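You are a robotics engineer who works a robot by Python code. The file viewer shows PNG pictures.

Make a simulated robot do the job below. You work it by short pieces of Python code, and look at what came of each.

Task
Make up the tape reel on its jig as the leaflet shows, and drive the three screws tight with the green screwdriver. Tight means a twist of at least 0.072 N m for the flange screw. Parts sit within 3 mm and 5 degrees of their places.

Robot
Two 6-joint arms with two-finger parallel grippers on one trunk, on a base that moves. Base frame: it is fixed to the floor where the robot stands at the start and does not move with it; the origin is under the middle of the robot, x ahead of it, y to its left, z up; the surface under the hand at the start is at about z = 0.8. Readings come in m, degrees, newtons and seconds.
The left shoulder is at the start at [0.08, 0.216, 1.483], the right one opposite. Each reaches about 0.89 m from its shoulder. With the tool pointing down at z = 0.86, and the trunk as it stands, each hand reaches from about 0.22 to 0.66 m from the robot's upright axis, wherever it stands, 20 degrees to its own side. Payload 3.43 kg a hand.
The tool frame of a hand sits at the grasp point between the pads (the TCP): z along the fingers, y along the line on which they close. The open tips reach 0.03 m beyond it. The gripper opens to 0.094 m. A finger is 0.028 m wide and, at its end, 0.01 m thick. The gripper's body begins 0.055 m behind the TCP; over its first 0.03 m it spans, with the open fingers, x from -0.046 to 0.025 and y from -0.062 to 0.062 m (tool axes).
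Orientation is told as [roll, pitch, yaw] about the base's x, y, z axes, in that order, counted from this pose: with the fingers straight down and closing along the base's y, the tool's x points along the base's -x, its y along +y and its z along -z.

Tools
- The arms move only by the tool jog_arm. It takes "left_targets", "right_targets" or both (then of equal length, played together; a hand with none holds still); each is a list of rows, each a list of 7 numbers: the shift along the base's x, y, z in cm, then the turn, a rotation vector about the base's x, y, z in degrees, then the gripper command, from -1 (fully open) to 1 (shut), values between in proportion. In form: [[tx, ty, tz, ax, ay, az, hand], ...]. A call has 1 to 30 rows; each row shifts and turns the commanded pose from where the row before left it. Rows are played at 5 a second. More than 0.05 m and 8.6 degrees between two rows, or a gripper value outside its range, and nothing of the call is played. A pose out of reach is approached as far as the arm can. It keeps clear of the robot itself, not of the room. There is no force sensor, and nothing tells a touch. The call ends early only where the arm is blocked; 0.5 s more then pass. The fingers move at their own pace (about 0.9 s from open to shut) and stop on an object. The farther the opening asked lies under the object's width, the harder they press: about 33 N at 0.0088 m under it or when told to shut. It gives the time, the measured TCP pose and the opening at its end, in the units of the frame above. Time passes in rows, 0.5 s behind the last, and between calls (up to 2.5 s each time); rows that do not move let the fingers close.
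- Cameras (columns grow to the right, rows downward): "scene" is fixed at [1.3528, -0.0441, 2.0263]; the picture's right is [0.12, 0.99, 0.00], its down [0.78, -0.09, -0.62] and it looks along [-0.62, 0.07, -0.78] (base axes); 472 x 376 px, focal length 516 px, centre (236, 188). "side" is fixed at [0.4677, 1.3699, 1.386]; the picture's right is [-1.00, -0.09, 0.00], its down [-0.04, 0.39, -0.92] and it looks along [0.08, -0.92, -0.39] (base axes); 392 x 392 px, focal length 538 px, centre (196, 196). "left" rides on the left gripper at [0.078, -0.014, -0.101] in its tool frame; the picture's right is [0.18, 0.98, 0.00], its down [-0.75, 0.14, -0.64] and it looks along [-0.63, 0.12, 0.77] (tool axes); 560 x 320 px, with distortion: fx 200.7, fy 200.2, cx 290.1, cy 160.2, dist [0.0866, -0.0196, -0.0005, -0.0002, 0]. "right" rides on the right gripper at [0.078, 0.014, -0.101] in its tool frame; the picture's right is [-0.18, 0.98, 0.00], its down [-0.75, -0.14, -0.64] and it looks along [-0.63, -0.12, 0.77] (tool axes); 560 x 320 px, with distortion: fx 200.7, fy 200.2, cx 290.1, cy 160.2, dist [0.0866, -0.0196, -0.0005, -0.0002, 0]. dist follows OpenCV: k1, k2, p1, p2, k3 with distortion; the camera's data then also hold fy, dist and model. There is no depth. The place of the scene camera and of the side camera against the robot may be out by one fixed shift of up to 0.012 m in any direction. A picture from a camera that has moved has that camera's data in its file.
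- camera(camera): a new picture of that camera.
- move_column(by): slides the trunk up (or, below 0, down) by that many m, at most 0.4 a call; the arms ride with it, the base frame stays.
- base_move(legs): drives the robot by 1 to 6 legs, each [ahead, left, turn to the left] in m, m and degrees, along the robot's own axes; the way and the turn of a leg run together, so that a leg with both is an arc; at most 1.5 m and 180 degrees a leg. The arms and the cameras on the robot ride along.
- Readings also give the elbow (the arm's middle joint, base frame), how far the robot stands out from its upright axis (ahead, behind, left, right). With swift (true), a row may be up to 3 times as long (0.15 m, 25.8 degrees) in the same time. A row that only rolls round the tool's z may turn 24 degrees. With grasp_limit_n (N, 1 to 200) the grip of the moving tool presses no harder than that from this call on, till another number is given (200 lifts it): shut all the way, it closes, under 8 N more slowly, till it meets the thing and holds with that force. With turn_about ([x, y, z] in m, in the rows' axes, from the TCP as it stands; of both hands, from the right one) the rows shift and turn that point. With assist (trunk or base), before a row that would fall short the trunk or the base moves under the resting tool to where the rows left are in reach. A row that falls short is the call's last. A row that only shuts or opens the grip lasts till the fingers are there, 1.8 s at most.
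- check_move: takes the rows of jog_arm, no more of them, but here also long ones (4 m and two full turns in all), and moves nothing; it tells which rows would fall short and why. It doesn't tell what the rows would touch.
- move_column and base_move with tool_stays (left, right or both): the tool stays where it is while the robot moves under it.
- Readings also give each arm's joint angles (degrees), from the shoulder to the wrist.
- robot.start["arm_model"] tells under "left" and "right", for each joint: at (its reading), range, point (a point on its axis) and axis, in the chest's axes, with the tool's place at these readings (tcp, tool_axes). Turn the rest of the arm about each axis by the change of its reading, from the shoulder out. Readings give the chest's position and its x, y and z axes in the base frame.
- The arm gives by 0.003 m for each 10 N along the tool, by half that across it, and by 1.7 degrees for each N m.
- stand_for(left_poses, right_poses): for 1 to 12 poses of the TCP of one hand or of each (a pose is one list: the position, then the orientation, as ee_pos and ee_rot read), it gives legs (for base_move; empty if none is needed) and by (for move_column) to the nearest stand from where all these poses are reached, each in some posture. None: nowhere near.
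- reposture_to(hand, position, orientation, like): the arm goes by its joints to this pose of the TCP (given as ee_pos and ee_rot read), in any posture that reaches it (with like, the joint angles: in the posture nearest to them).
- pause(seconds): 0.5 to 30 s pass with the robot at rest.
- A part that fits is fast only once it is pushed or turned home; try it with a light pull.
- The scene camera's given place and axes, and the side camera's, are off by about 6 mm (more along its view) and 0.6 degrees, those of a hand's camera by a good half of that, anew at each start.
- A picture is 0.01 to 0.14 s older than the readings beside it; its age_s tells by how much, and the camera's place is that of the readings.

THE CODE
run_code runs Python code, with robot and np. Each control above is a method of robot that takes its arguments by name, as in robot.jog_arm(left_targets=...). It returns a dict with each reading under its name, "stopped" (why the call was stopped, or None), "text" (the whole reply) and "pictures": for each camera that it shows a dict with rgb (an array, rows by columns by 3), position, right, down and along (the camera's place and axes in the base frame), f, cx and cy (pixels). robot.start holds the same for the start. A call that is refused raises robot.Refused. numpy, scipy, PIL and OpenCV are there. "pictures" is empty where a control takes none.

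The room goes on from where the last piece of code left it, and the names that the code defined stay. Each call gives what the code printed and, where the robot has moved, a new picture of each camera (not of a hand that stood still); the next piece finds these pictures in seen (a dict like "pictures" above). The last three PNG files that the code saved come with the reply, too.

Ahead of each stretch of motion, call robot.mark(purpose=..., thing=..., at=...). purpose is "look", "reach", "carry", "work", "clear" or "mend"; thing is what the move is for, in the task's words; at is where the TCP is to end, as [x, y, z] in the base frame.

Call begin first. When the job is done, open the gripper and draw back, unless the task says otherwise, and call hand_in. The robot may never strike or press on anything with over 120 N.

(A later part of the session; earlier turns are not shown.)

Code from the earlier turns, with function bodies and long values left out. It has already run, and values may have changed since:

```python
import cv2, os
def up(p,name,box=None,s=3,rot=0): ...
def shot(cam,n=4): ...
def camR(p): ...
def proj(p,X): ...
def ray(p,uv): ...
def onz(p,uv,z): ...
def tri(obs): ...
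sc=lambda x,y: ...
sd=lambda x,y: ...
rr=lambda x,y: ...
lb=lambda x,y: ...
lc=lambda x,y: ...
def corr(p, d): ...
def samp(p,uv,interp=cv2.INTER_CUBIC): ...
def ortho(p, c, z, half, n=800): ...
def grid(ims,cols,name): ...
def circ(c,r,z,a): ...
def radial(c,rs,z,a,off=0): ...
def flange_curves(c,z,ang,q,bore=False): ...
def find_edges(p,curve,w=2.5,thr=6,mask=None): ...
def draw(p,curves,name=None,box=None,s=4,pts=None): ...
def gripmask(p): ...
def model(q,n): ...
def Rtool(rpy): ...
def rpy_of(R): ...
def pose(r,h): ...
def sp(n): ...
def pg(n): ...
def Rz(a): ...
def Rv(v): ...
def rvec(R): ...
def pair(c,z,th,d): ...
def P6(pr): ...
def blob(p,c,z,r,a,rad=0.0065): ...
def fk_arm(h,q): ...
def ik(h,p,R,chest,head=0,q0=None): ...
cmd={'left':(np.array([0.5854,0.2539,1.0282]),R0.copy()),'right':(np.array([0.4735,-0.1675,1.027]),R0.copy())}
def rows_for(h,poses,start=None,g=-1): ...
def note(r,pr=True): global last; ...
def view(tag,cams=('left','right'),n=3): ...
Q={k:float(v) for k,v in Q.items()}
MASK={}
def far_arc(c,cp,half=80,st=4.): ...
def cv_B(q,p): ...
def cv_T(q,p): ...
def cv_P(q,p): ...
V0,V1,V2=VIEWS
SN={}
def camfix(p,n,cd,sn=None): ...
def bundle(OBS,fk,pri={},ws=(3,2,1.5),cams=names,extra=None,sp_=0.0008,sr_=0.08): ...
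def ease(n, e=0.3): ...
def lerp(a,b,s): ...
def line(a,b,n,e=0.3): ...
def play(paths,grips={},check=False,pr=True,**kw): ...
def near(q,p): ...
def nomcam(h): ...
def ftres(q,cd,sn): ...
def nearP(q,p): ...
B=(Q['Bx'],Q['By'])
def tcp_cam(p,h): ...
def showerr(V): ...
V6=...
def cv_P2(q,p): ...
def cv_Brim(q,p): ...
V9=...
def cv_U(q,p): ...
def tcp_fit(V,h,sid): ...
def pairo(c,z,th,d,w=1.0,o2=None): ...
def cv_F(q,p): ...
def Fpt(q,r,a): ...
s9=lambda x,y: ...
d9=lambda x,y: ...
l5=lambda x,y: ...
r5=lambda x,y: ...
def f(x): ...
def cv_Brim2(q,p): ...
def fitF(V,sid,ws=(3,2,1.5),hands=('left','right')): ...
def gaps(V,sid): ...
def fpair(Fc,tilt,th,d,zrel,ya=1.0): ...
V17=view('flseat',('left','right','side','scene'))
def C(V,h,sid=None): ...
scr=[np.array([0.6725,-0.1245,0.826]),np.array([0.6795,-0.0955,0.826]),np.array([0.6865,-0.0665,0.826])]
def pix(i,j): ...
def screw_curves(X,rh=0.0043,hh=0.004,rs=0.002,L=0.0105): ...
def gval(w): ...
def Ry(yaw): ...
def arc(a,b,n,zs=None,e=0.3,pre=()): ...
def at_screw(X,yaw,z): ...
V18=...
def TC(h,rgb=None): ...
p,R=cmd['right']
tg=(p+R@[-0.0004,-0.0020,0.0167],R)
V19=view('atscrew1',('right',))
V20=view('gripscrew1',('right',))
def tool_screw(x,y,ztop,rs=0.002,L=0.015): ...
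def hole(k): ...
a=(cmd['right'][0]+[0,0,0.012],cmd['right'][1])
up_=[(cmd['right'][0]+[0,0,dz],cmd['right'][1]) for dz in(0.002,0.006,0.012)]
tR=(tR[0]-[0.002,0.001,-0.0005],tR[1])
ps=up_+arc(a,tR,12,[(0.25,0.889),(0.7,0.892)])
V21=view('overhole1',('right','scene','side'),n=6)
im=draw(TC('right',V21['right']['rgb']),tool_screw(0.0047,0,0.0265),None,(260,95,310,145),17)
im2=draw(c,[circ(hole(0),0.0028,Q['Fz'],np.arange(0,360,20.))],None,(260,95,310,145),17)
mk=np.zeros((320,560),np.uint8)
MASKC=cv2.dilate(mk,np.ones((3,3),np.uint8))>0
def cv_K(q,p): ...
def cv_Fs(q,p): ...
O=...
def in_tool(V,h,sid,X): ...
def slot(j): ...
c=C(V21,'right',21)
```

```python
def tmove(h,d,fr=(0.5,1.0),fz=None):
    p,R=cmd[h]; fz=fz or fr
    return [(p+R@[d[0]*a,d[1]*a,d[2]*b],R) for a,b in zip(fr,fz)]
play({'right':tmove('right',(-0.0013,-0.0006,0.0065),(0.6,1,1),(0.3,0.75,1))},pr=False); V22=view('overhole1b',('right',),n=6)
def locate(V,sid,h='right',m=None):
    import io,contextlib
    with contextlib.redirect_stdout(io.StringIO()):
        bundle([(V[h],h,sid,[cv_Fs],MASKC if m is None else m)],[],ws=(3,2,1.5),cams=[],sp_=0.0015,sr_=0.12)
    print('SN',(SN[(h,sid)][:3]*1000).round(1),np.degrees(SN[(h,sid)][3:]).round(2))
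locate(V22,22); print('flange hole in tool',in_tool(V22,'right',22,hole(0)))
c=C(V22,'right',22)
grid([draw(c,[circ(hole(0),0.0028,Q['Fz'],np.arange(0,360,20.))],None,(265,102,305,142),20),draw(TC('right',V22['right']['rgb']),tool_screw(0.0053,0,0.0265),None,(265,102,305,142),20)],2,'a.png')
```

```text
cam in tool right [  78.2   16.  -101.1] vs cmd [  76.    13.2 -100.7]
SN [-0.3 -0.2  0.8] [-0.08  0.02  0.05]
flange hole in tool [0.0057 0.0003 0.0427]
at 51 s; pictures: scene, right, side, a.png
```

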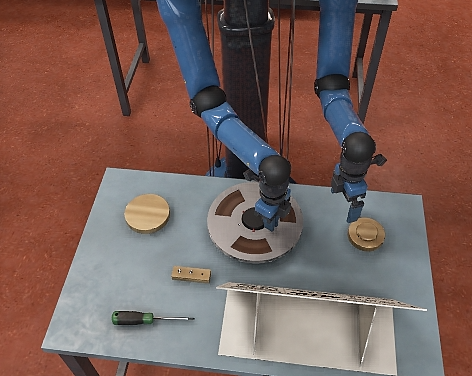

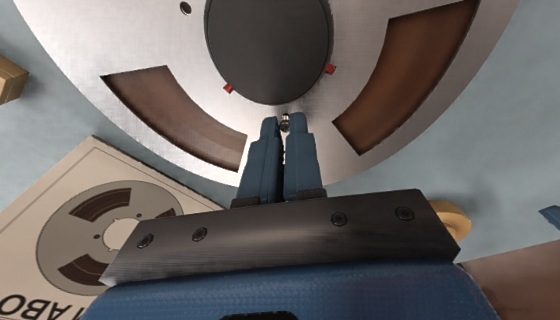

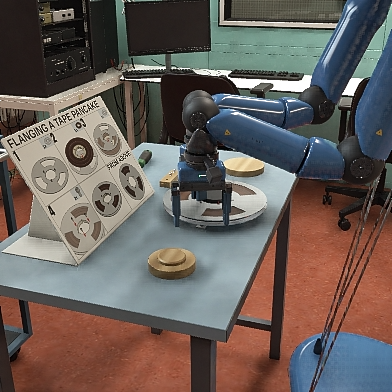

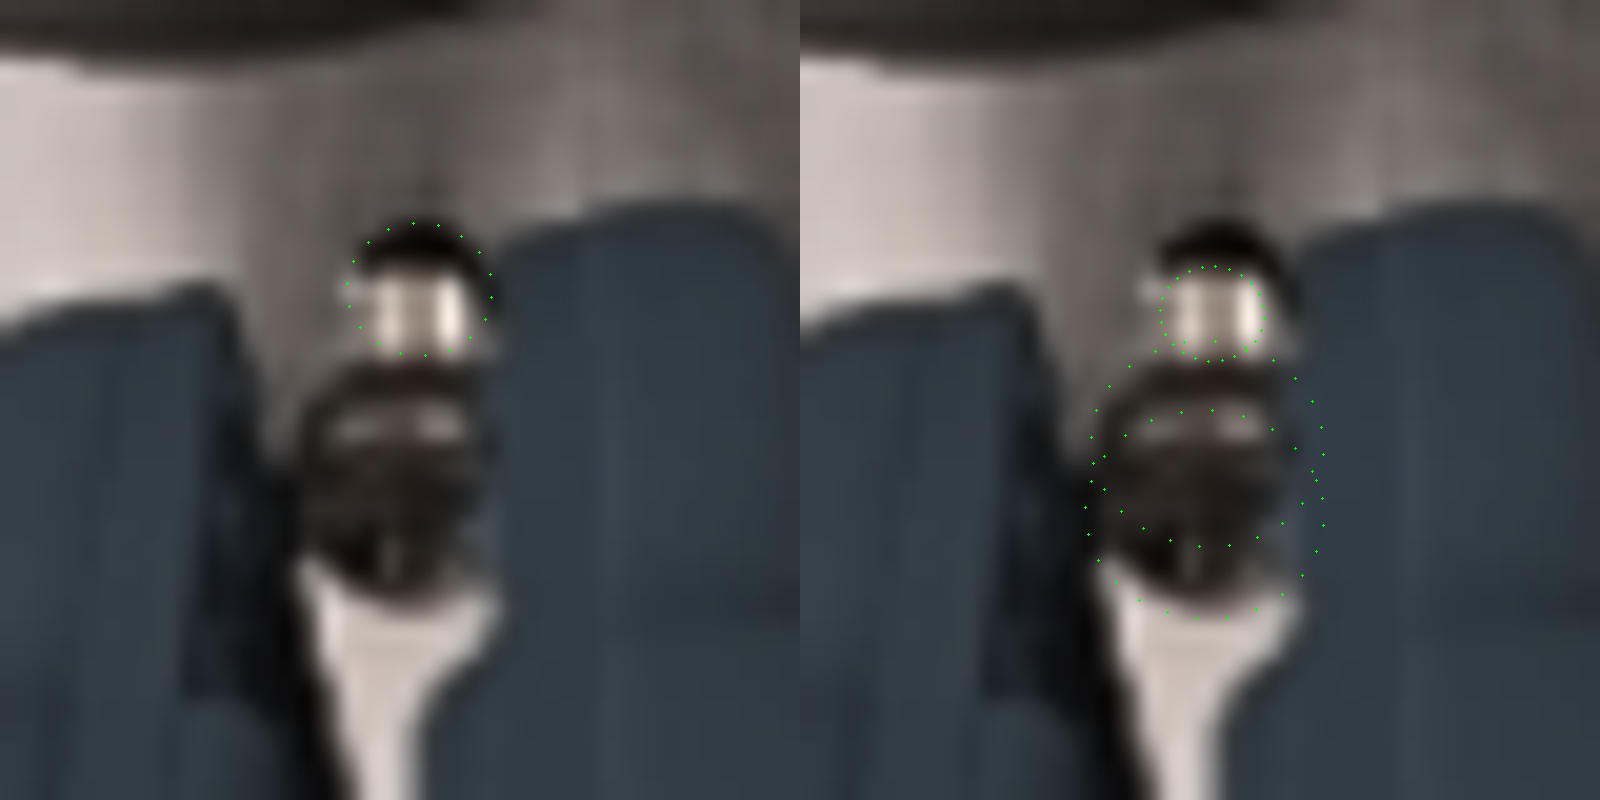

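```python
play({'right':tmove('right',(0.0003,0.0002,0.006),(1,1,1,1),(0.15,0.45,0.75,1))}); V23=view('inhole1',('right',),n=6)
locate(V23,23); print('flange hole in tool',in_tool(V23,'right',23,hole(0)))
c=C(V23,'right',23)
grid([draw(c,[circ(hole(0),0.0028,Q['Fz'],np.arange(0,360,20.))],None,(265,102,305,142),20),draw(TC('right',V23['right']['rgb']),tool_screw(0.0053,0,0.0265),None,(265,102,305,142),20)],2,'a.png')
```

```text
t 52.2 stopped None chest [0.0663, 0.1428, 1.3842] base [0.0661, 0.1431, -0.0]
left [0.5535 0.3336 0.9077] [0.0, 0.3, -79.8] open 0.0938 err mm [-1.5 -1.4  2.7] [0.3 0.1 0.2] [-3.4, 10.1, 0.0, 100.5, -0.1, -110.8, -76.5]
right [0.5763 0.1332 0.8723] [0.2, -0.2, 46.3] open 0.008 err mm [2.5 2.5 3.4] [0.3 0.  0.1] [-25.4, 19.8, 0.0, 80.7, 0.2, -100.3, -20.7]
 cam in tool right [  79.3   14.3 -100.8] vs cmd [  76.1   13.8 -104. ]
SN [-0.3  0.4 -0.6] [-0.06  0.05  0.06]
flange hole in tool [ 0.0062 -0.0006  0.0388]
at 52 s; pictures: scene, right, side, a.png
```

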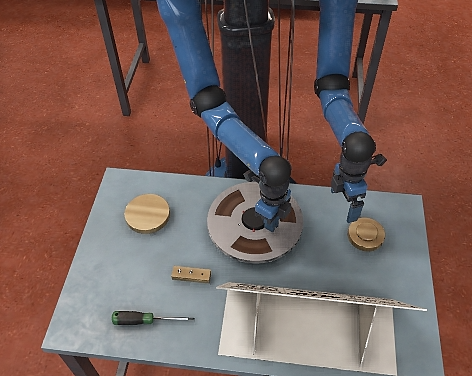

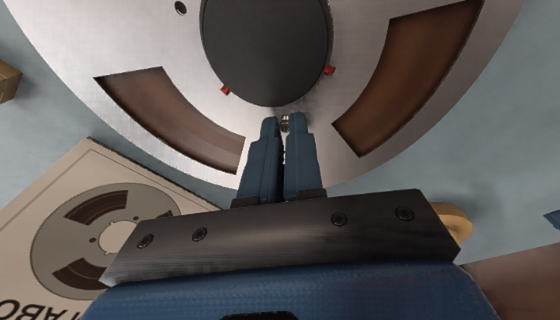

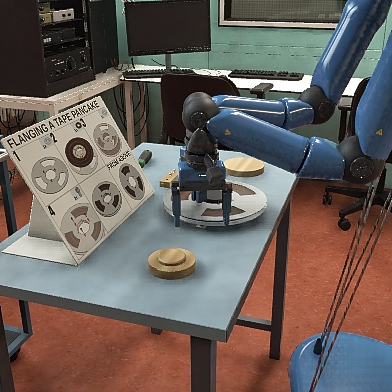

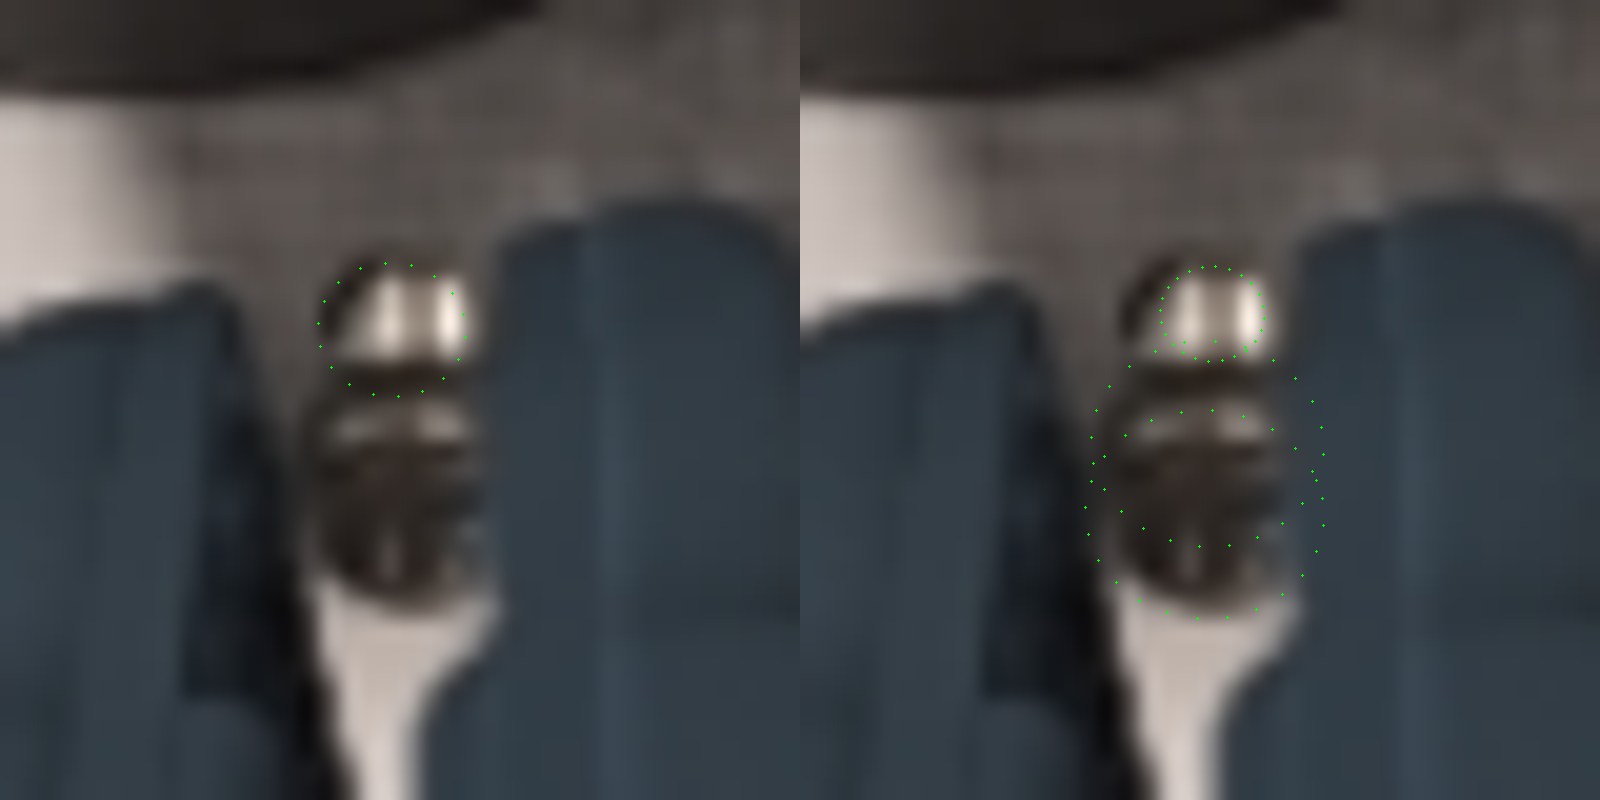

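```python
robot.mark(purpose='work',thing='flange screw',at=[float(v) for v in cmd['right'][0]])
play({'right':tmove('right',(0.0007,-0.0007,-0.001),(0.5,1,1),(1,1,0.0))}); V24=view('inhole1b',('right',),n=6)
locate(V24,24); print('flange hole in tool',in_tool(V24,'right',24,hole(0)))
c=C(V24,'right',24)
grid([draw(c,[circ(hole(0),0.0028,Q['Fz'],np.arange(0,360,20.))],None,(265,102,305,142),20),draw(TC('right',V24['right']['rgb']),tool_screw(0.0053,0,0.0265),None,(265,102,305,142),20)],2,'a.png')
```

```text
t 53.1 stopped None chest [0.0652, 0.1421, 1.3844] base [0.0661, 0.1432, -0.0]
left [0.5535 0.3335 0.9062] [0.0, 0.2, -79.8] open 0.0938 err mm [-1.5 -1.5  1.2] [0.2 0.  0.2] [-3.4, 10.1, 0.0, 100.5, -0.1, -110.8, -76.5]
right [0.5763 0.133  0.8723] [0.2, -0.3, 46.3] open 0.008 err mm [2.5 3.3 3.4] [ 0.4 -0.1  0.1] [-25.3, 19.8, 0.0, 80.6, 0.3, -100.3, -20.8]
 cam in tool right [  78.9   14.5 -100.8] vs cmd [  75.3   14.6 -103.8]
SN [ 0.1 -0.  -0.3] [-0.09 -0.03 -0.03]
flange hole in tool [ 0.0062 -0.0005  0.0388]
at 53 s; pictures: scene, side, a.png
```

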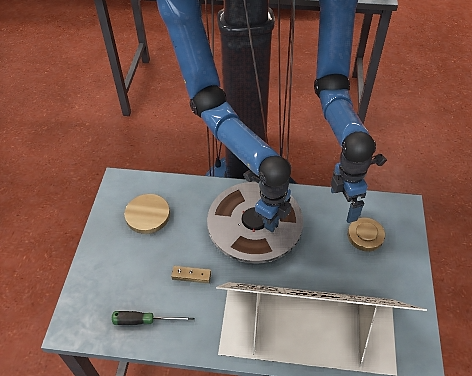

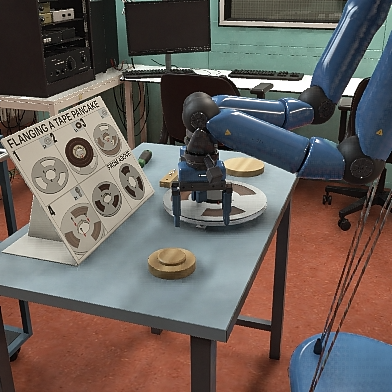

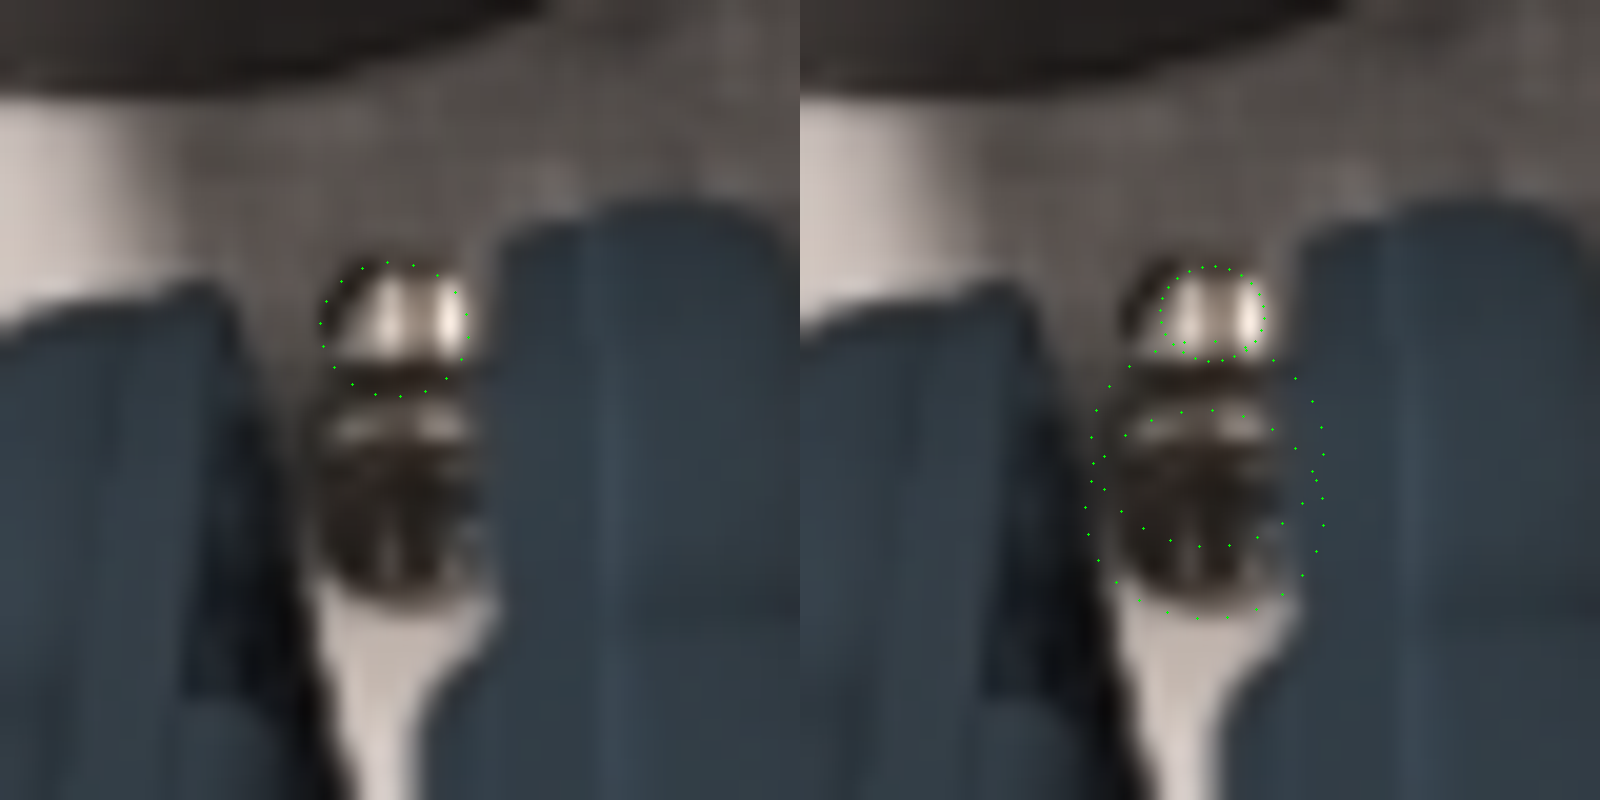

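```python
ims=[]
for V,sid in((V21,21),(V24,24)):
    c=C(V,'right',sid); a=ortho(c,(Q['Fx'],Q['Fy']),0.8405,0.06,880); a=np.clip(255*(a/255.)**0.6,0,255).astype(np.uint8).copy()
    for X in circ((0,0),0.034,0,np.arange(0,360,4.)): cv2.circle(a,(int(440-X[1]/0.06*440),int(440-X[0]/0.06*440)),1,(0,255,0),-1)
    ims.append(a)
grid(ims,2,'a.png')
ims=[]
for V,sid in((V21,21),(V24,24)):
    c=C(V,'right',sid)
    for X,z in [(circ(B,0.040,0,[Q['Ba']])[0],0.8325),(circ(B,0.040,0,[Q['Ba']+120])[0],0.8325),(circ(B,0.048,0,[Q['Ba']+300])[0],0.8290),(circ(B,0.048,0,[Q['Ba']+60])[0],0.8324)]:
        a=ortho(c,X,z,0.006,440); a=np.clip(255*(a/255.)**0.6,0,255).astype(np.uint8).copy(); cv2.circle(a,(220,220),int(0.002/0.006*220),(0,255,0),1); ims.append(a)
grid(ims,4,'b.png')
def cv_S(q,p): return [circ((q['Sx'],q['Sy']),q['Sr'],q['Sz'],np.r_[np.arange(-60,150,3.)])]
Q.update(Sx=Q['Bx'],Sy=Q['By'],Sr=0.034,Sz=0.8405)
```

```text
at 53 s; pictures: a.png, b.png
```

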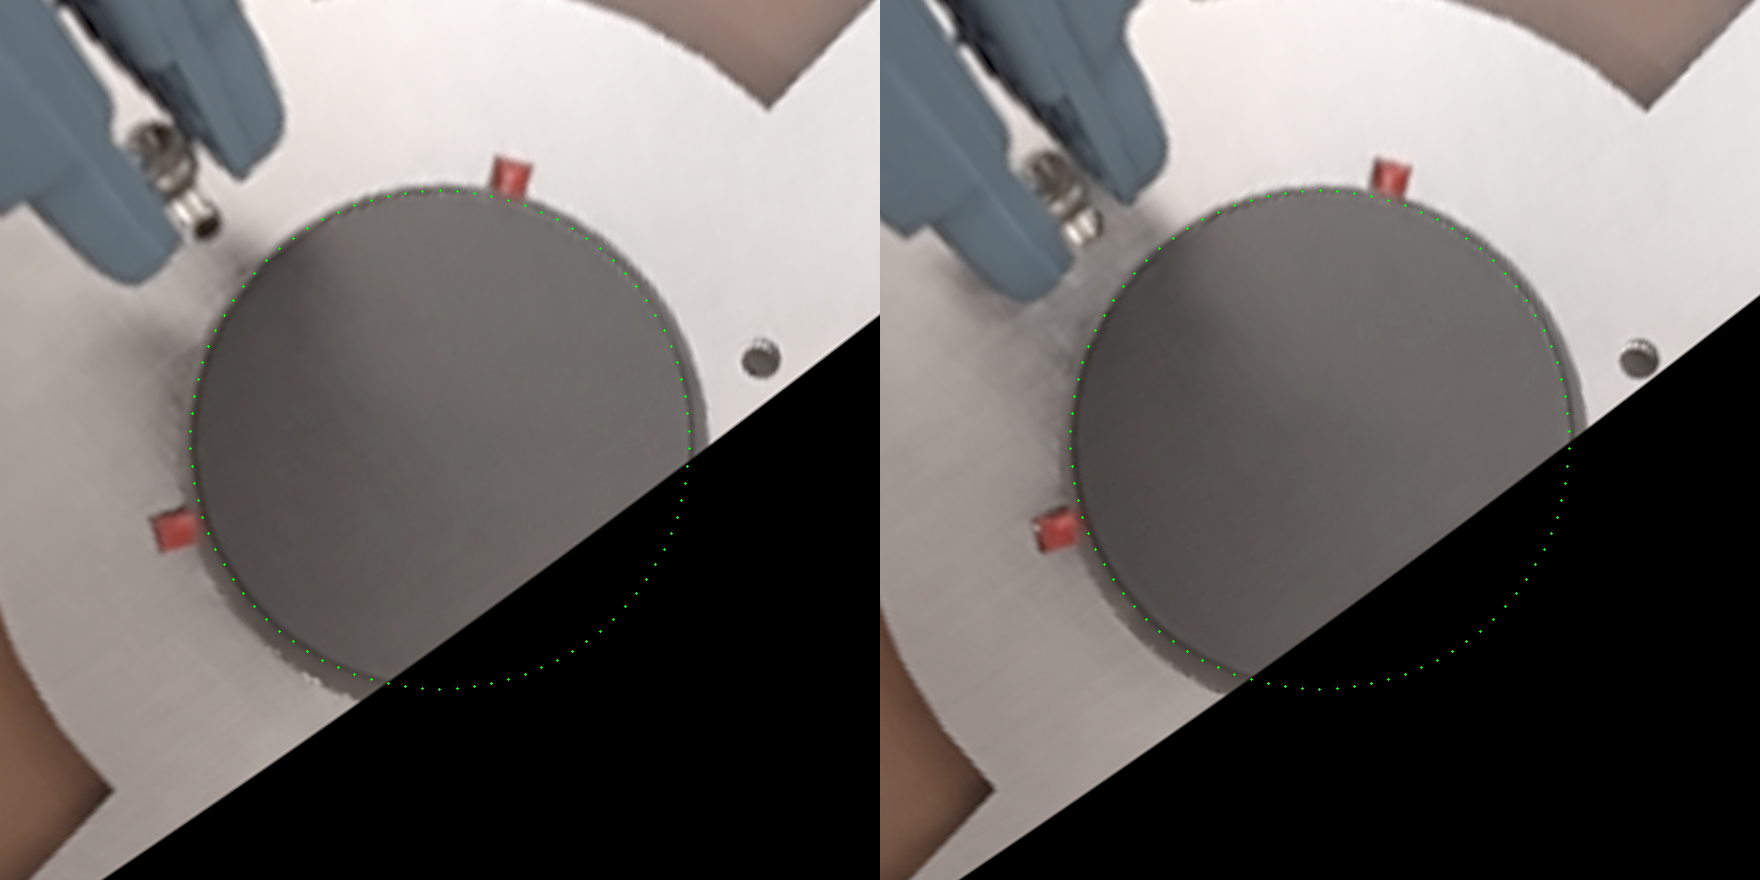

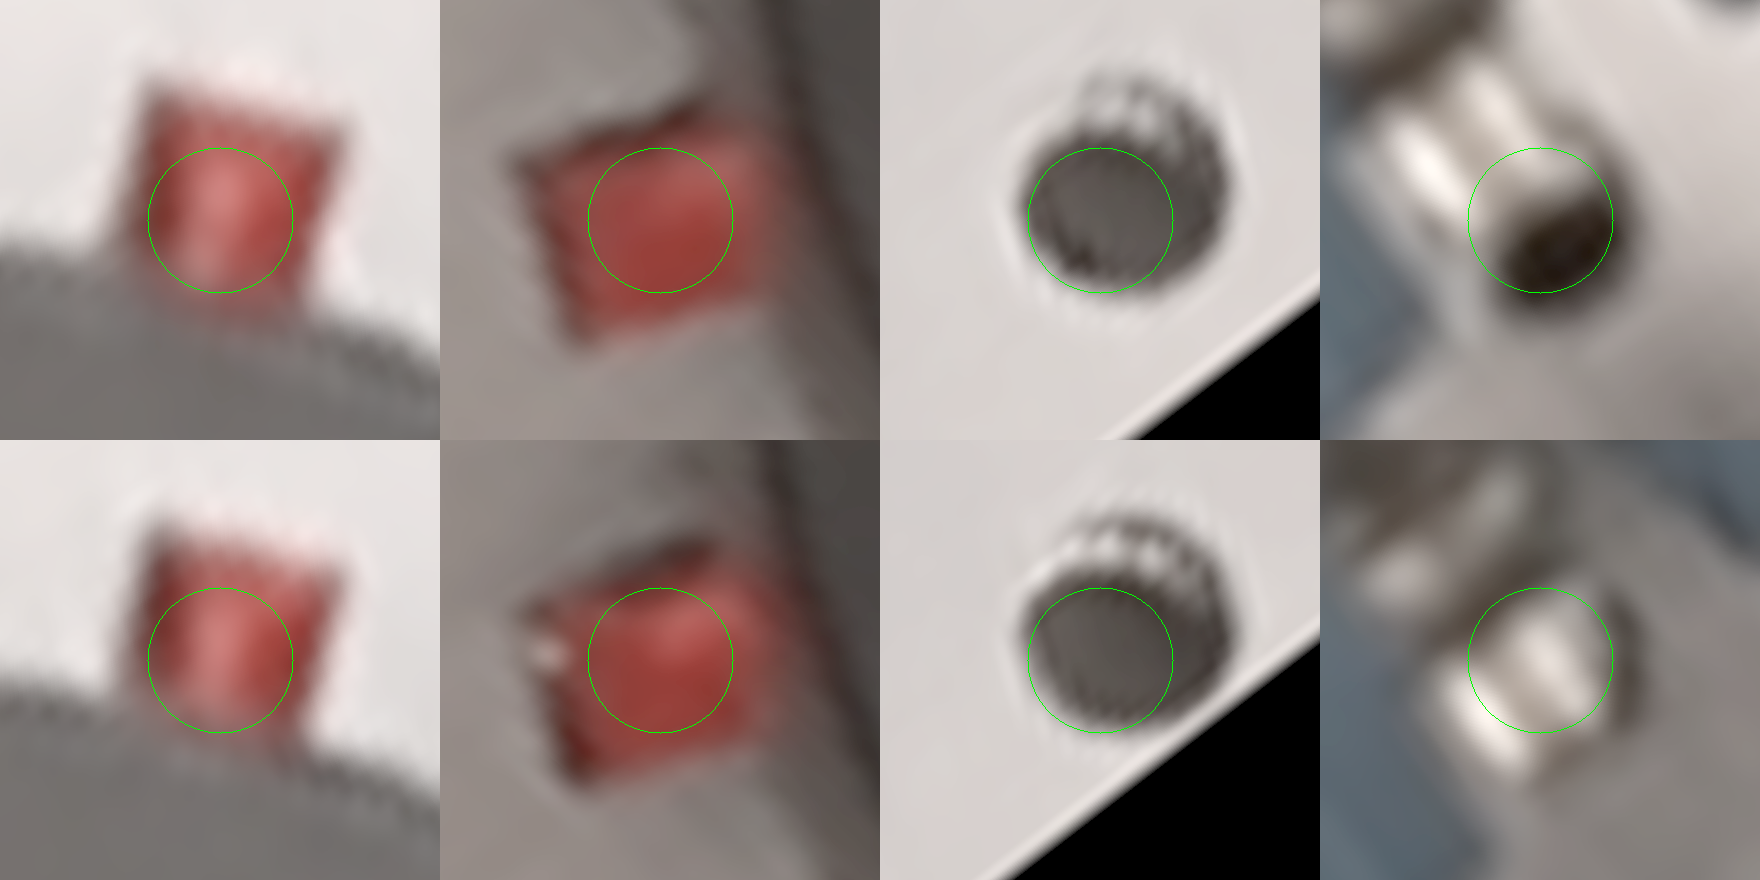

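```python
play({'right':tmove('right',(-0.0006,0.0005,-0.0033),(0.5,1),(0.6,1))}); V25=view('inhole1c',('right',),n=6)
locate(V25,25); print('flange hole in tool',in_tool(V25,'right',25,hole(0)))
def showhole(V,sid,k,x=0.0053):
    c=C(V,'right',sid)
    grid([draw(c,[circ(hole(k),0.0028,Q['Fz'],np.arange(0,360,20.))],None,(265,102,305,142),20),draw(TC('right',V['right']['rgb']),tool_screw(x,0,0.0265),None,(265,102,305,142),20)],2,'a.png')
showhole(V25,25,0)
```

```text
t 53.9 stopped None chest [0.0668, 0.1422, 1.3848] base [0.0662, 0.1431, -0.0]
left [0.5558 0.3339 0.9055] [0.0, 0.3, -79.8] open 0.0938 err mm [ 0.8 -1.1  0.5] [0.3 0.1 0.2] [-3.4, 10.1, 0.0, 100.5, -0.1, -110.8, -76.4]
right [0.5762 0.1319 0.8719] [0.2, -0.1, 46.2] open 0.008 err mm [ 2.3  1.5 -0.3] [0.2 0.1 0. ] [-25.4, 19.7, 0.0, 81.0, 0.2, -100.6, -20.8]
 cam in tool right [  79.6   14.2 -100.9] vs cmd [  77.1   13.2 -100.5]
SN [-0.1  1.   0.2] [-0.08  0.04 -0.02]
flange hole in tool [ 0.0053 -0.0005  0.0392]
at 54 s; pictures: scene, side, a.png
```

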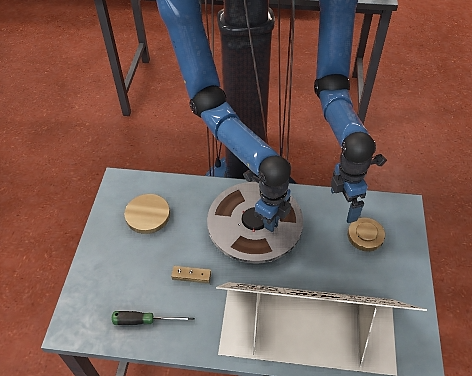

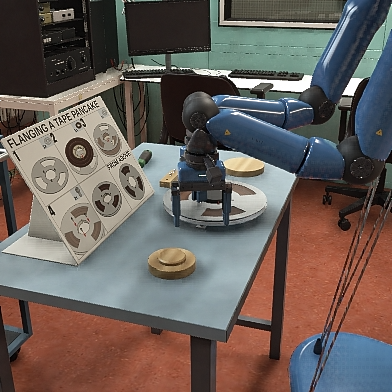

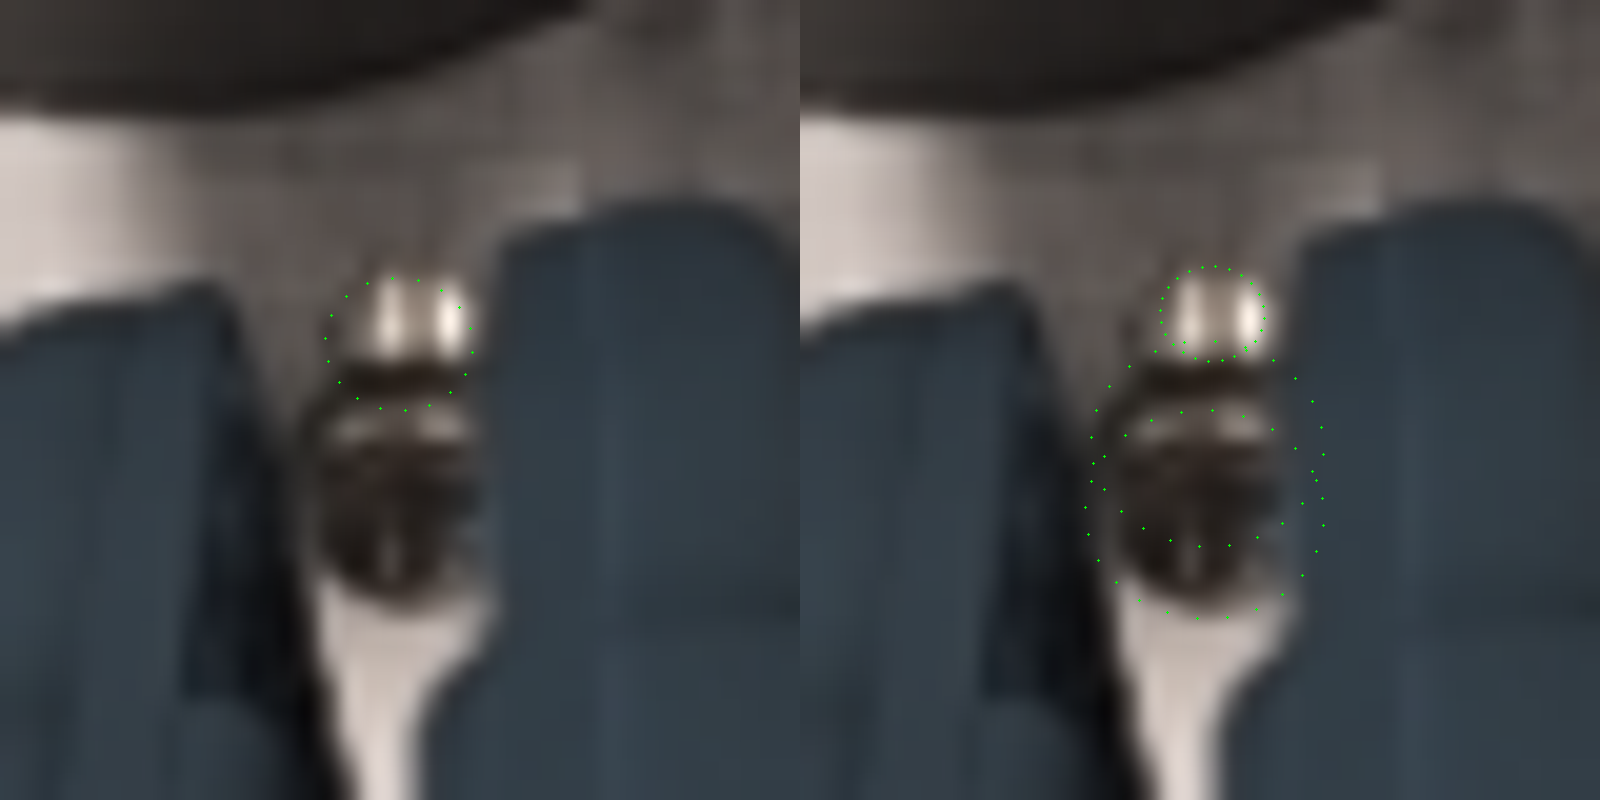

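```python
play({'right':tmove('right',(0.0001,-0.0009,-0.0003),(1,),(1,))},pr=False); V26=view('inhole1d',('right',),n=6)
locate(V26,26); print('flange hole in tool',in_tool(V26,'right',26,hole(0)))
play({'right':tmove('right',(0.0002,0,0.0028),(0.5,1),(0.5,1))}); V27=view('inhole1e',('right',),n=6)
locate(V27,27); print('flange hole in tool',in_tool(V27,'right',27,hole(0)))
showhole(V27,27,0)
```

```text
cam in tool right [  78.4   15.5 -100.4] vs cmd [  76.6   14.4 -100.4]
SN [-0.1 -0.4 -0.2] [-0.01  0.04  0.  ]
flange hole in tool [0.0046 0.0004 0.039 ]
t 55.2 stopped None chest [0.0667, 0.1423, 1.3849] base [0.0661, 0.1432, -0.0]
left [0.5557 0.3341 0.9055] [0.0, 0.3, -79.8] open 0.0938 err mm [ 0.7 -0.9  0.5] [0.3 0.1 0.2] [-3.4, 10.1, 0.0, 100.5, -0.1, -110.8, -76.5]
right [0.5759 0.129  0.8701] [0.2, -0.2, 46.2] open 0.008 err mm [ 1.6 -0.6  0.4] [0.3 0.  0. ] [-25.3, 19.5, 0.0, 80.8, 0.2, -100.2, -20.9]
 cam in tool right [  77.8   16.1 -100.9] vs cmd [  77.4   14.1 -101.1]
SN [0.1 0.8 0.2] [0.02 0.01 0.  ]
flange hole in tool [ 0.0046 -0.      0.0374]
at 55 s; pictures: scene, side, a.png
```

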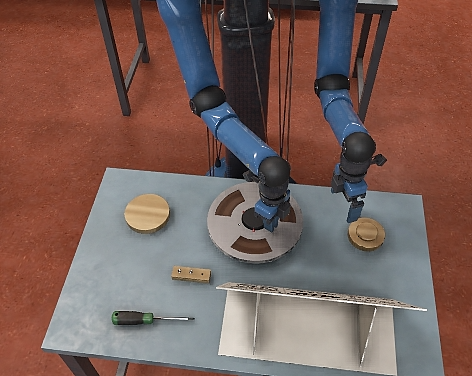

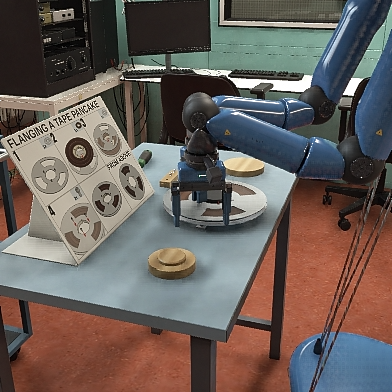

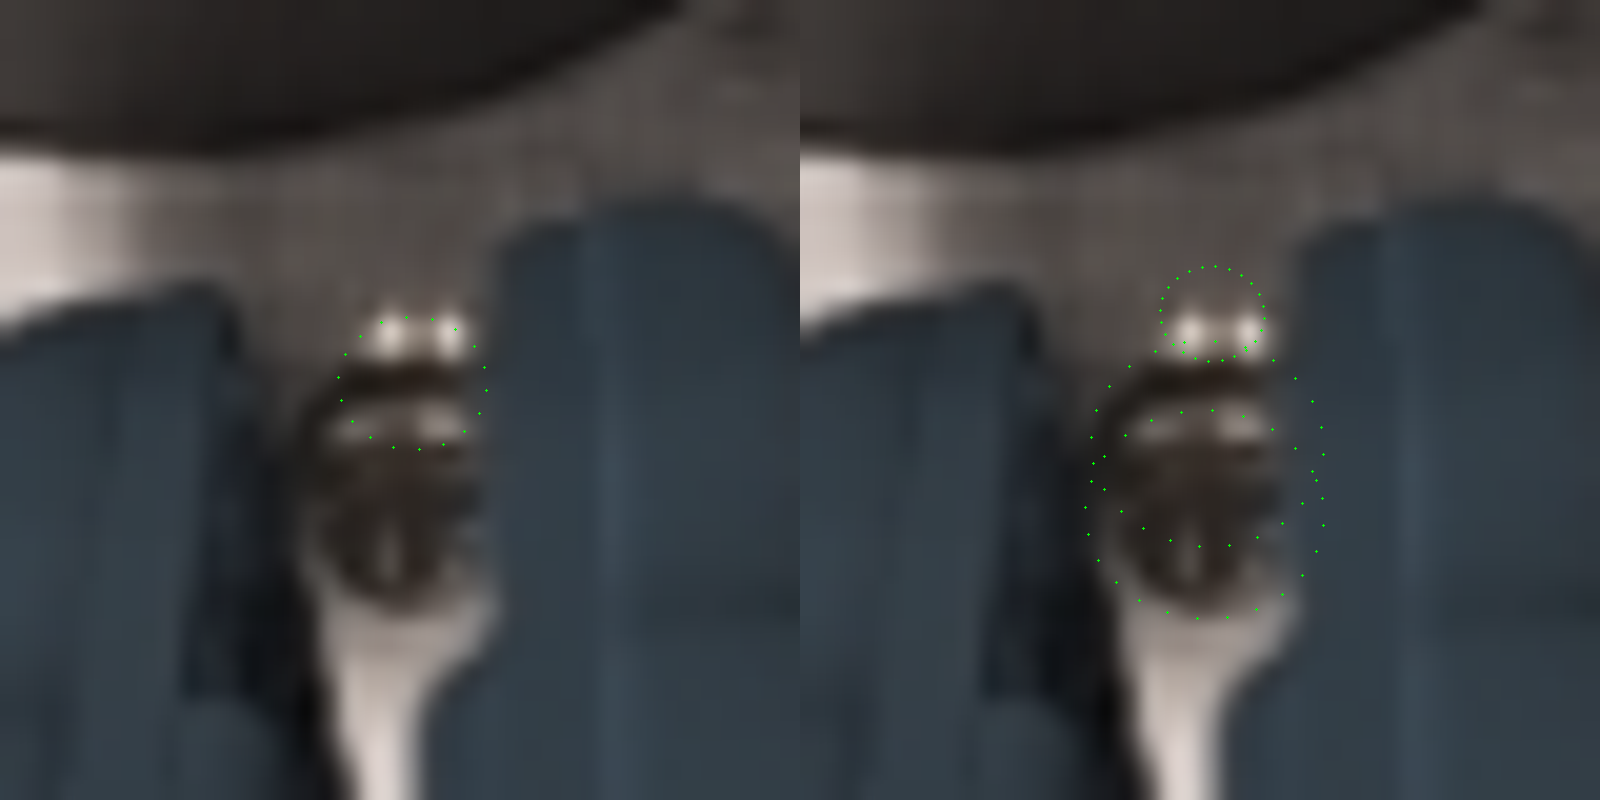

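```python
play({'right':tmove('right',(0.0,0,0.002),(0.5,1),(0.5,1))}); V28=view('inhole1f',('right',),n=6)
locate(V28,28); print('flange hole in tool',in_tool(V28,'right',28,hole(0)))
showhole(V28,28,0)
```

```text
t 55.7 stopped None chest [0.0669, 0.1423, 1.3848] base [0.0661, 0.1431, -0.0]
left [0.5558 0.3341 0.9054] [0.0, 0.3, -79.8] open 0.0938 err mm [ 0.8 -0.9  0.4] [0.3 0.1 0.2] [-3.4, 10.1, 0.0, 100.5, -0.1, -110.8, -76.5]
right [0.5763 0.1309 0.8673] [0.2, -0.1, 46.2] open 0.008 err mm [ 2.   1.3 -0.4] [0.2 0.1 0. ] [-25.3, 19.5, 0.0, 80.3, 0.2, -99.8, -20.9]
 cam in tool right [  78.9   15.2 -100.3] vs cmd [ 76.7  14.3 -99.8]
SN [-0.2  0.4  0.6] [0.   0.11 0.03]
flange hole in tool [ 0.0048 -0.0001  0.0344]
at 56 s; pictures: scene, side, a.png
```

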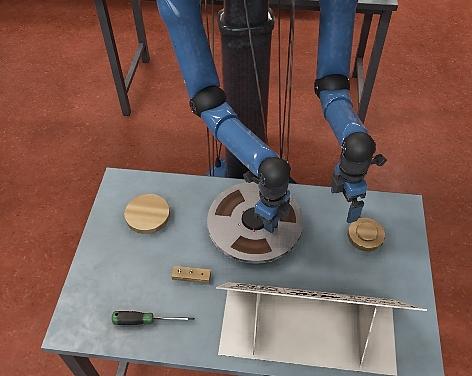

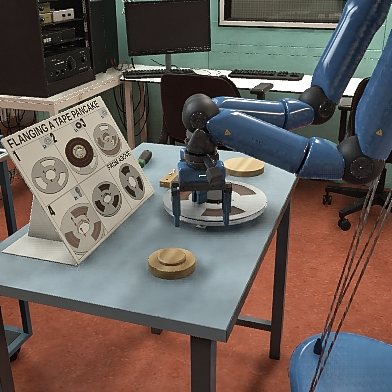

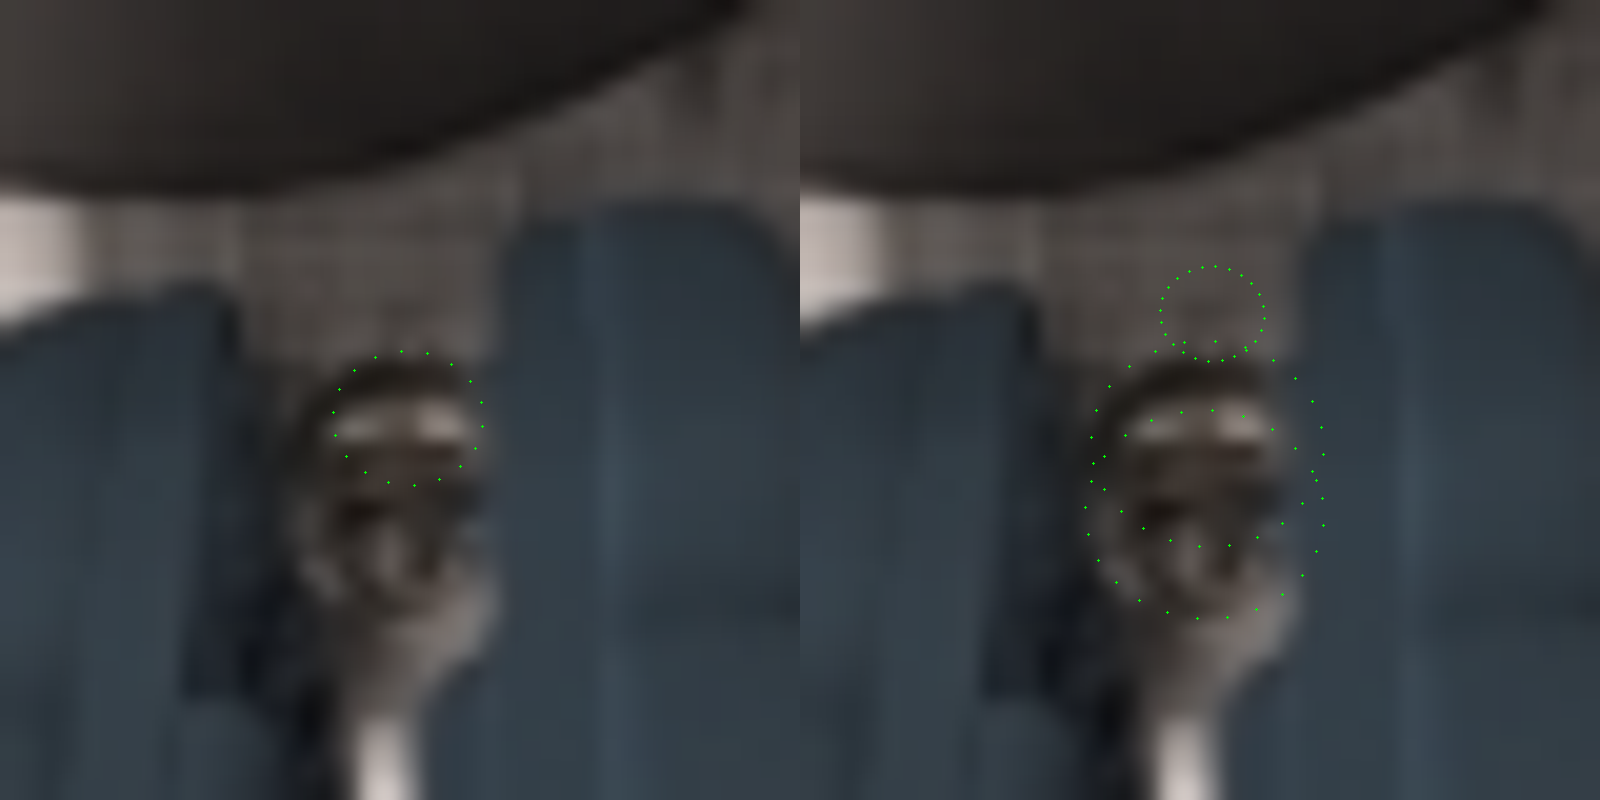

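```python
play({'right':tmove('right',(0.0,0,0.0028),(0.5,1),(0.5,1))}); V29=view('inhole1g',('right',),n=6)
locate(V29,29); print('flange hole in tool',in_tool(V29,'right',29,hole(0)))
showhole(V29,29,0)
```

```text
t 56.3 stopped None chest [0.0644, 0.143, 1.384] base [0.0661, 0.1431, -0.0]
left [0.5553 0.334  0.9058] [0.0, 0.2, -79.8] open 0.0938 err mm [ 0.3 -1.   0.8] [0.2 0.  0.2] [-3.4, 10.1, 0.0, 100.5, -0.1, -110.7, -76.5]
right [0.5763 0.1309 0.8673] [0.2, -0.1, 46.2] open 0.008 err mm [2.  1.3 2.4] [0.2 0.1 0. ] [-25.3, 19.6, 0.0, 80.1, 0.2, -99.7, -20.9]
 cam in tool right [  78.9   15.2 -100.3] vs cmd [  76.8   14.3 -102.6]
SN [-0.2  0.4  0.5] [0.   0.11 0.04]
flange hole in tool [ 0.0048 -0.0001  0.0344]
at 56 s; pictures: scene, side, a.png
```

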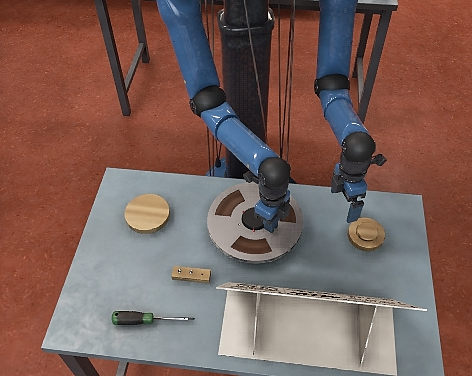

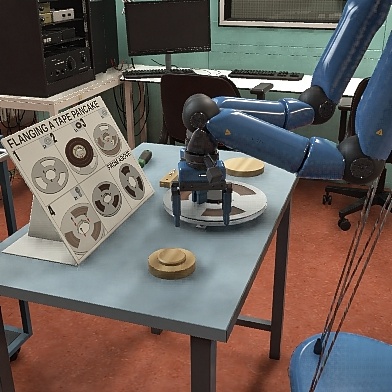

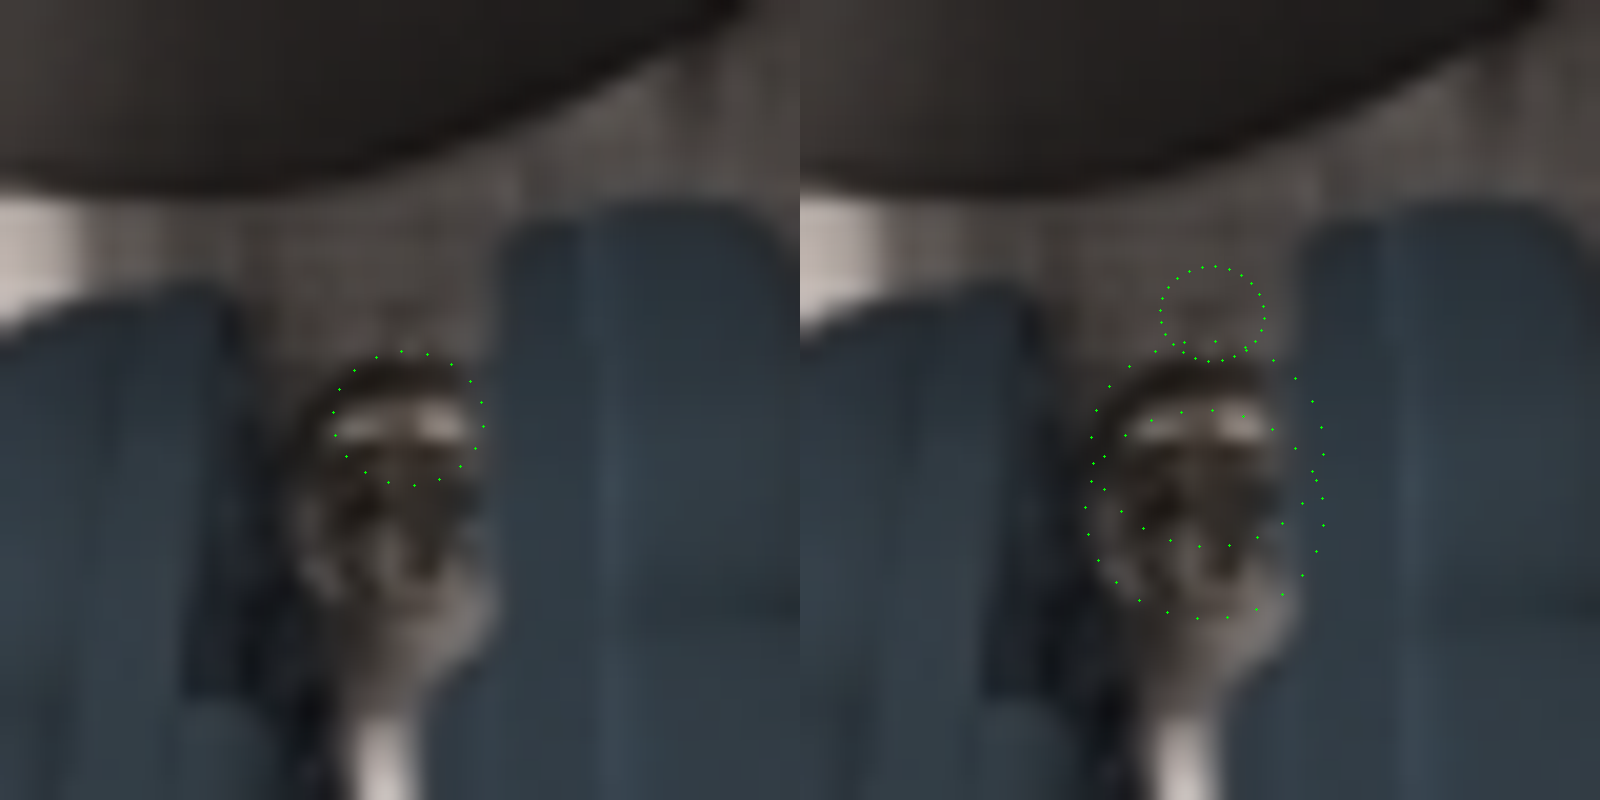

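```python
def leave_screw(unload=0.0026):
    p,R=cmd['right']; robot.mark(purpose='clear',thing='flange screw',at=[float(v) for v in p+[0,0,0.02]])
    play({'right':[(p+[0,0,unload],R)]*3},{'right':[1.0,gval(0.018),gval(0.018)]},pr=False)
def goto_screw(j,yaw,n):
    p,R=cmd['right']; ups=[(p+[0,0,dz],R) for dz in(0.003,0.009)]
    t=at_screw(slot(j),yaw,0.868); t=(t[0]-[0.0005,0.0012,-0.0003],t[1])
    ps=ups+arc(ups[-1],t,n,[(0.25,0.887),(0.65,0.886)])
    robot.mark(purpose='reach',thing='flange screw',at=[float(v) for v in at_screw(slot(j),yaw,0.852)[0]])
    r=play({'right':ps},check=True)
    if 'every row is in reach' in r['text']: play({'right':ps})
leave_screw(); V30=view('released1',('right',),n=4); showhole(V30,30,0)
goto_screw(1,106.2,12); V31=view('prescrew2',('right','scene','side'),n=4)
def locateK(V,sid):
    import io,contextlib
    with contextlib.redirect_stdout(io.StringIO()):
        bundle([(V['right'],'right',sid,[cv_K,cv_Fs],MASKC)],[],ws=(3,2,1.5),cams=[],sp_=0.0012,sr_=0.12)
    print('SN',(SN[('right',sid)][:3]*1000).round(1),np.degrees(SN[('right',sid)][3:]).round(2))
locateK(V31,31); print(in_tool(V31,'right',31,slot(1)))
draw(C(V31,'right',31),cv_K(Q,0)+screw_curves(slot(1)+[0,0,0.0092],hh=0.0045,L=0.0092),'b.png',(210,40,370,170),9);
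```

```text
cam in tool right [  79.6   15.1 -100.7] vs cmd [  77.7   12.7 -100.2]
every row is in reach {'right_targets': (np.float64(2.89), np.float64(7.14))}
t 60.8 stopped None chest [0.0667, 0.1423, 1.3844] base [0.0662, 0.1432, -0.0]
left [0.5559 0.334  0.9054] [0.0, 0.3, -79.8] open 0.0938 err mm [ 0.9 -1.   0.4] [0.3 0.1 0.2] [-3.4, 10.1, 0.0, 100.5, -0.1, -110.8, -76.5]
right [ 0.6758 -0.0893  0.8682] [0.0, -0.4, 106.2] open 0.0177 err mm [ 0.7  2.3 -0.1] [0.4 0.1 0. ] [2.0, 29.6, 0.0, 64.7, 0.3, -94.5, -108.1]
 cam in tool right [  79.6   14.8 -101.3] vs cmd [  78.3   13.4 -100.6]
SN [-1.8  2.  -0.6] [ 0.01  0.02 -0.05]
[ 0.0071 -0.0012  0.0498]
at 61 s; pictures: scene, right, side, a.png, b.png
```

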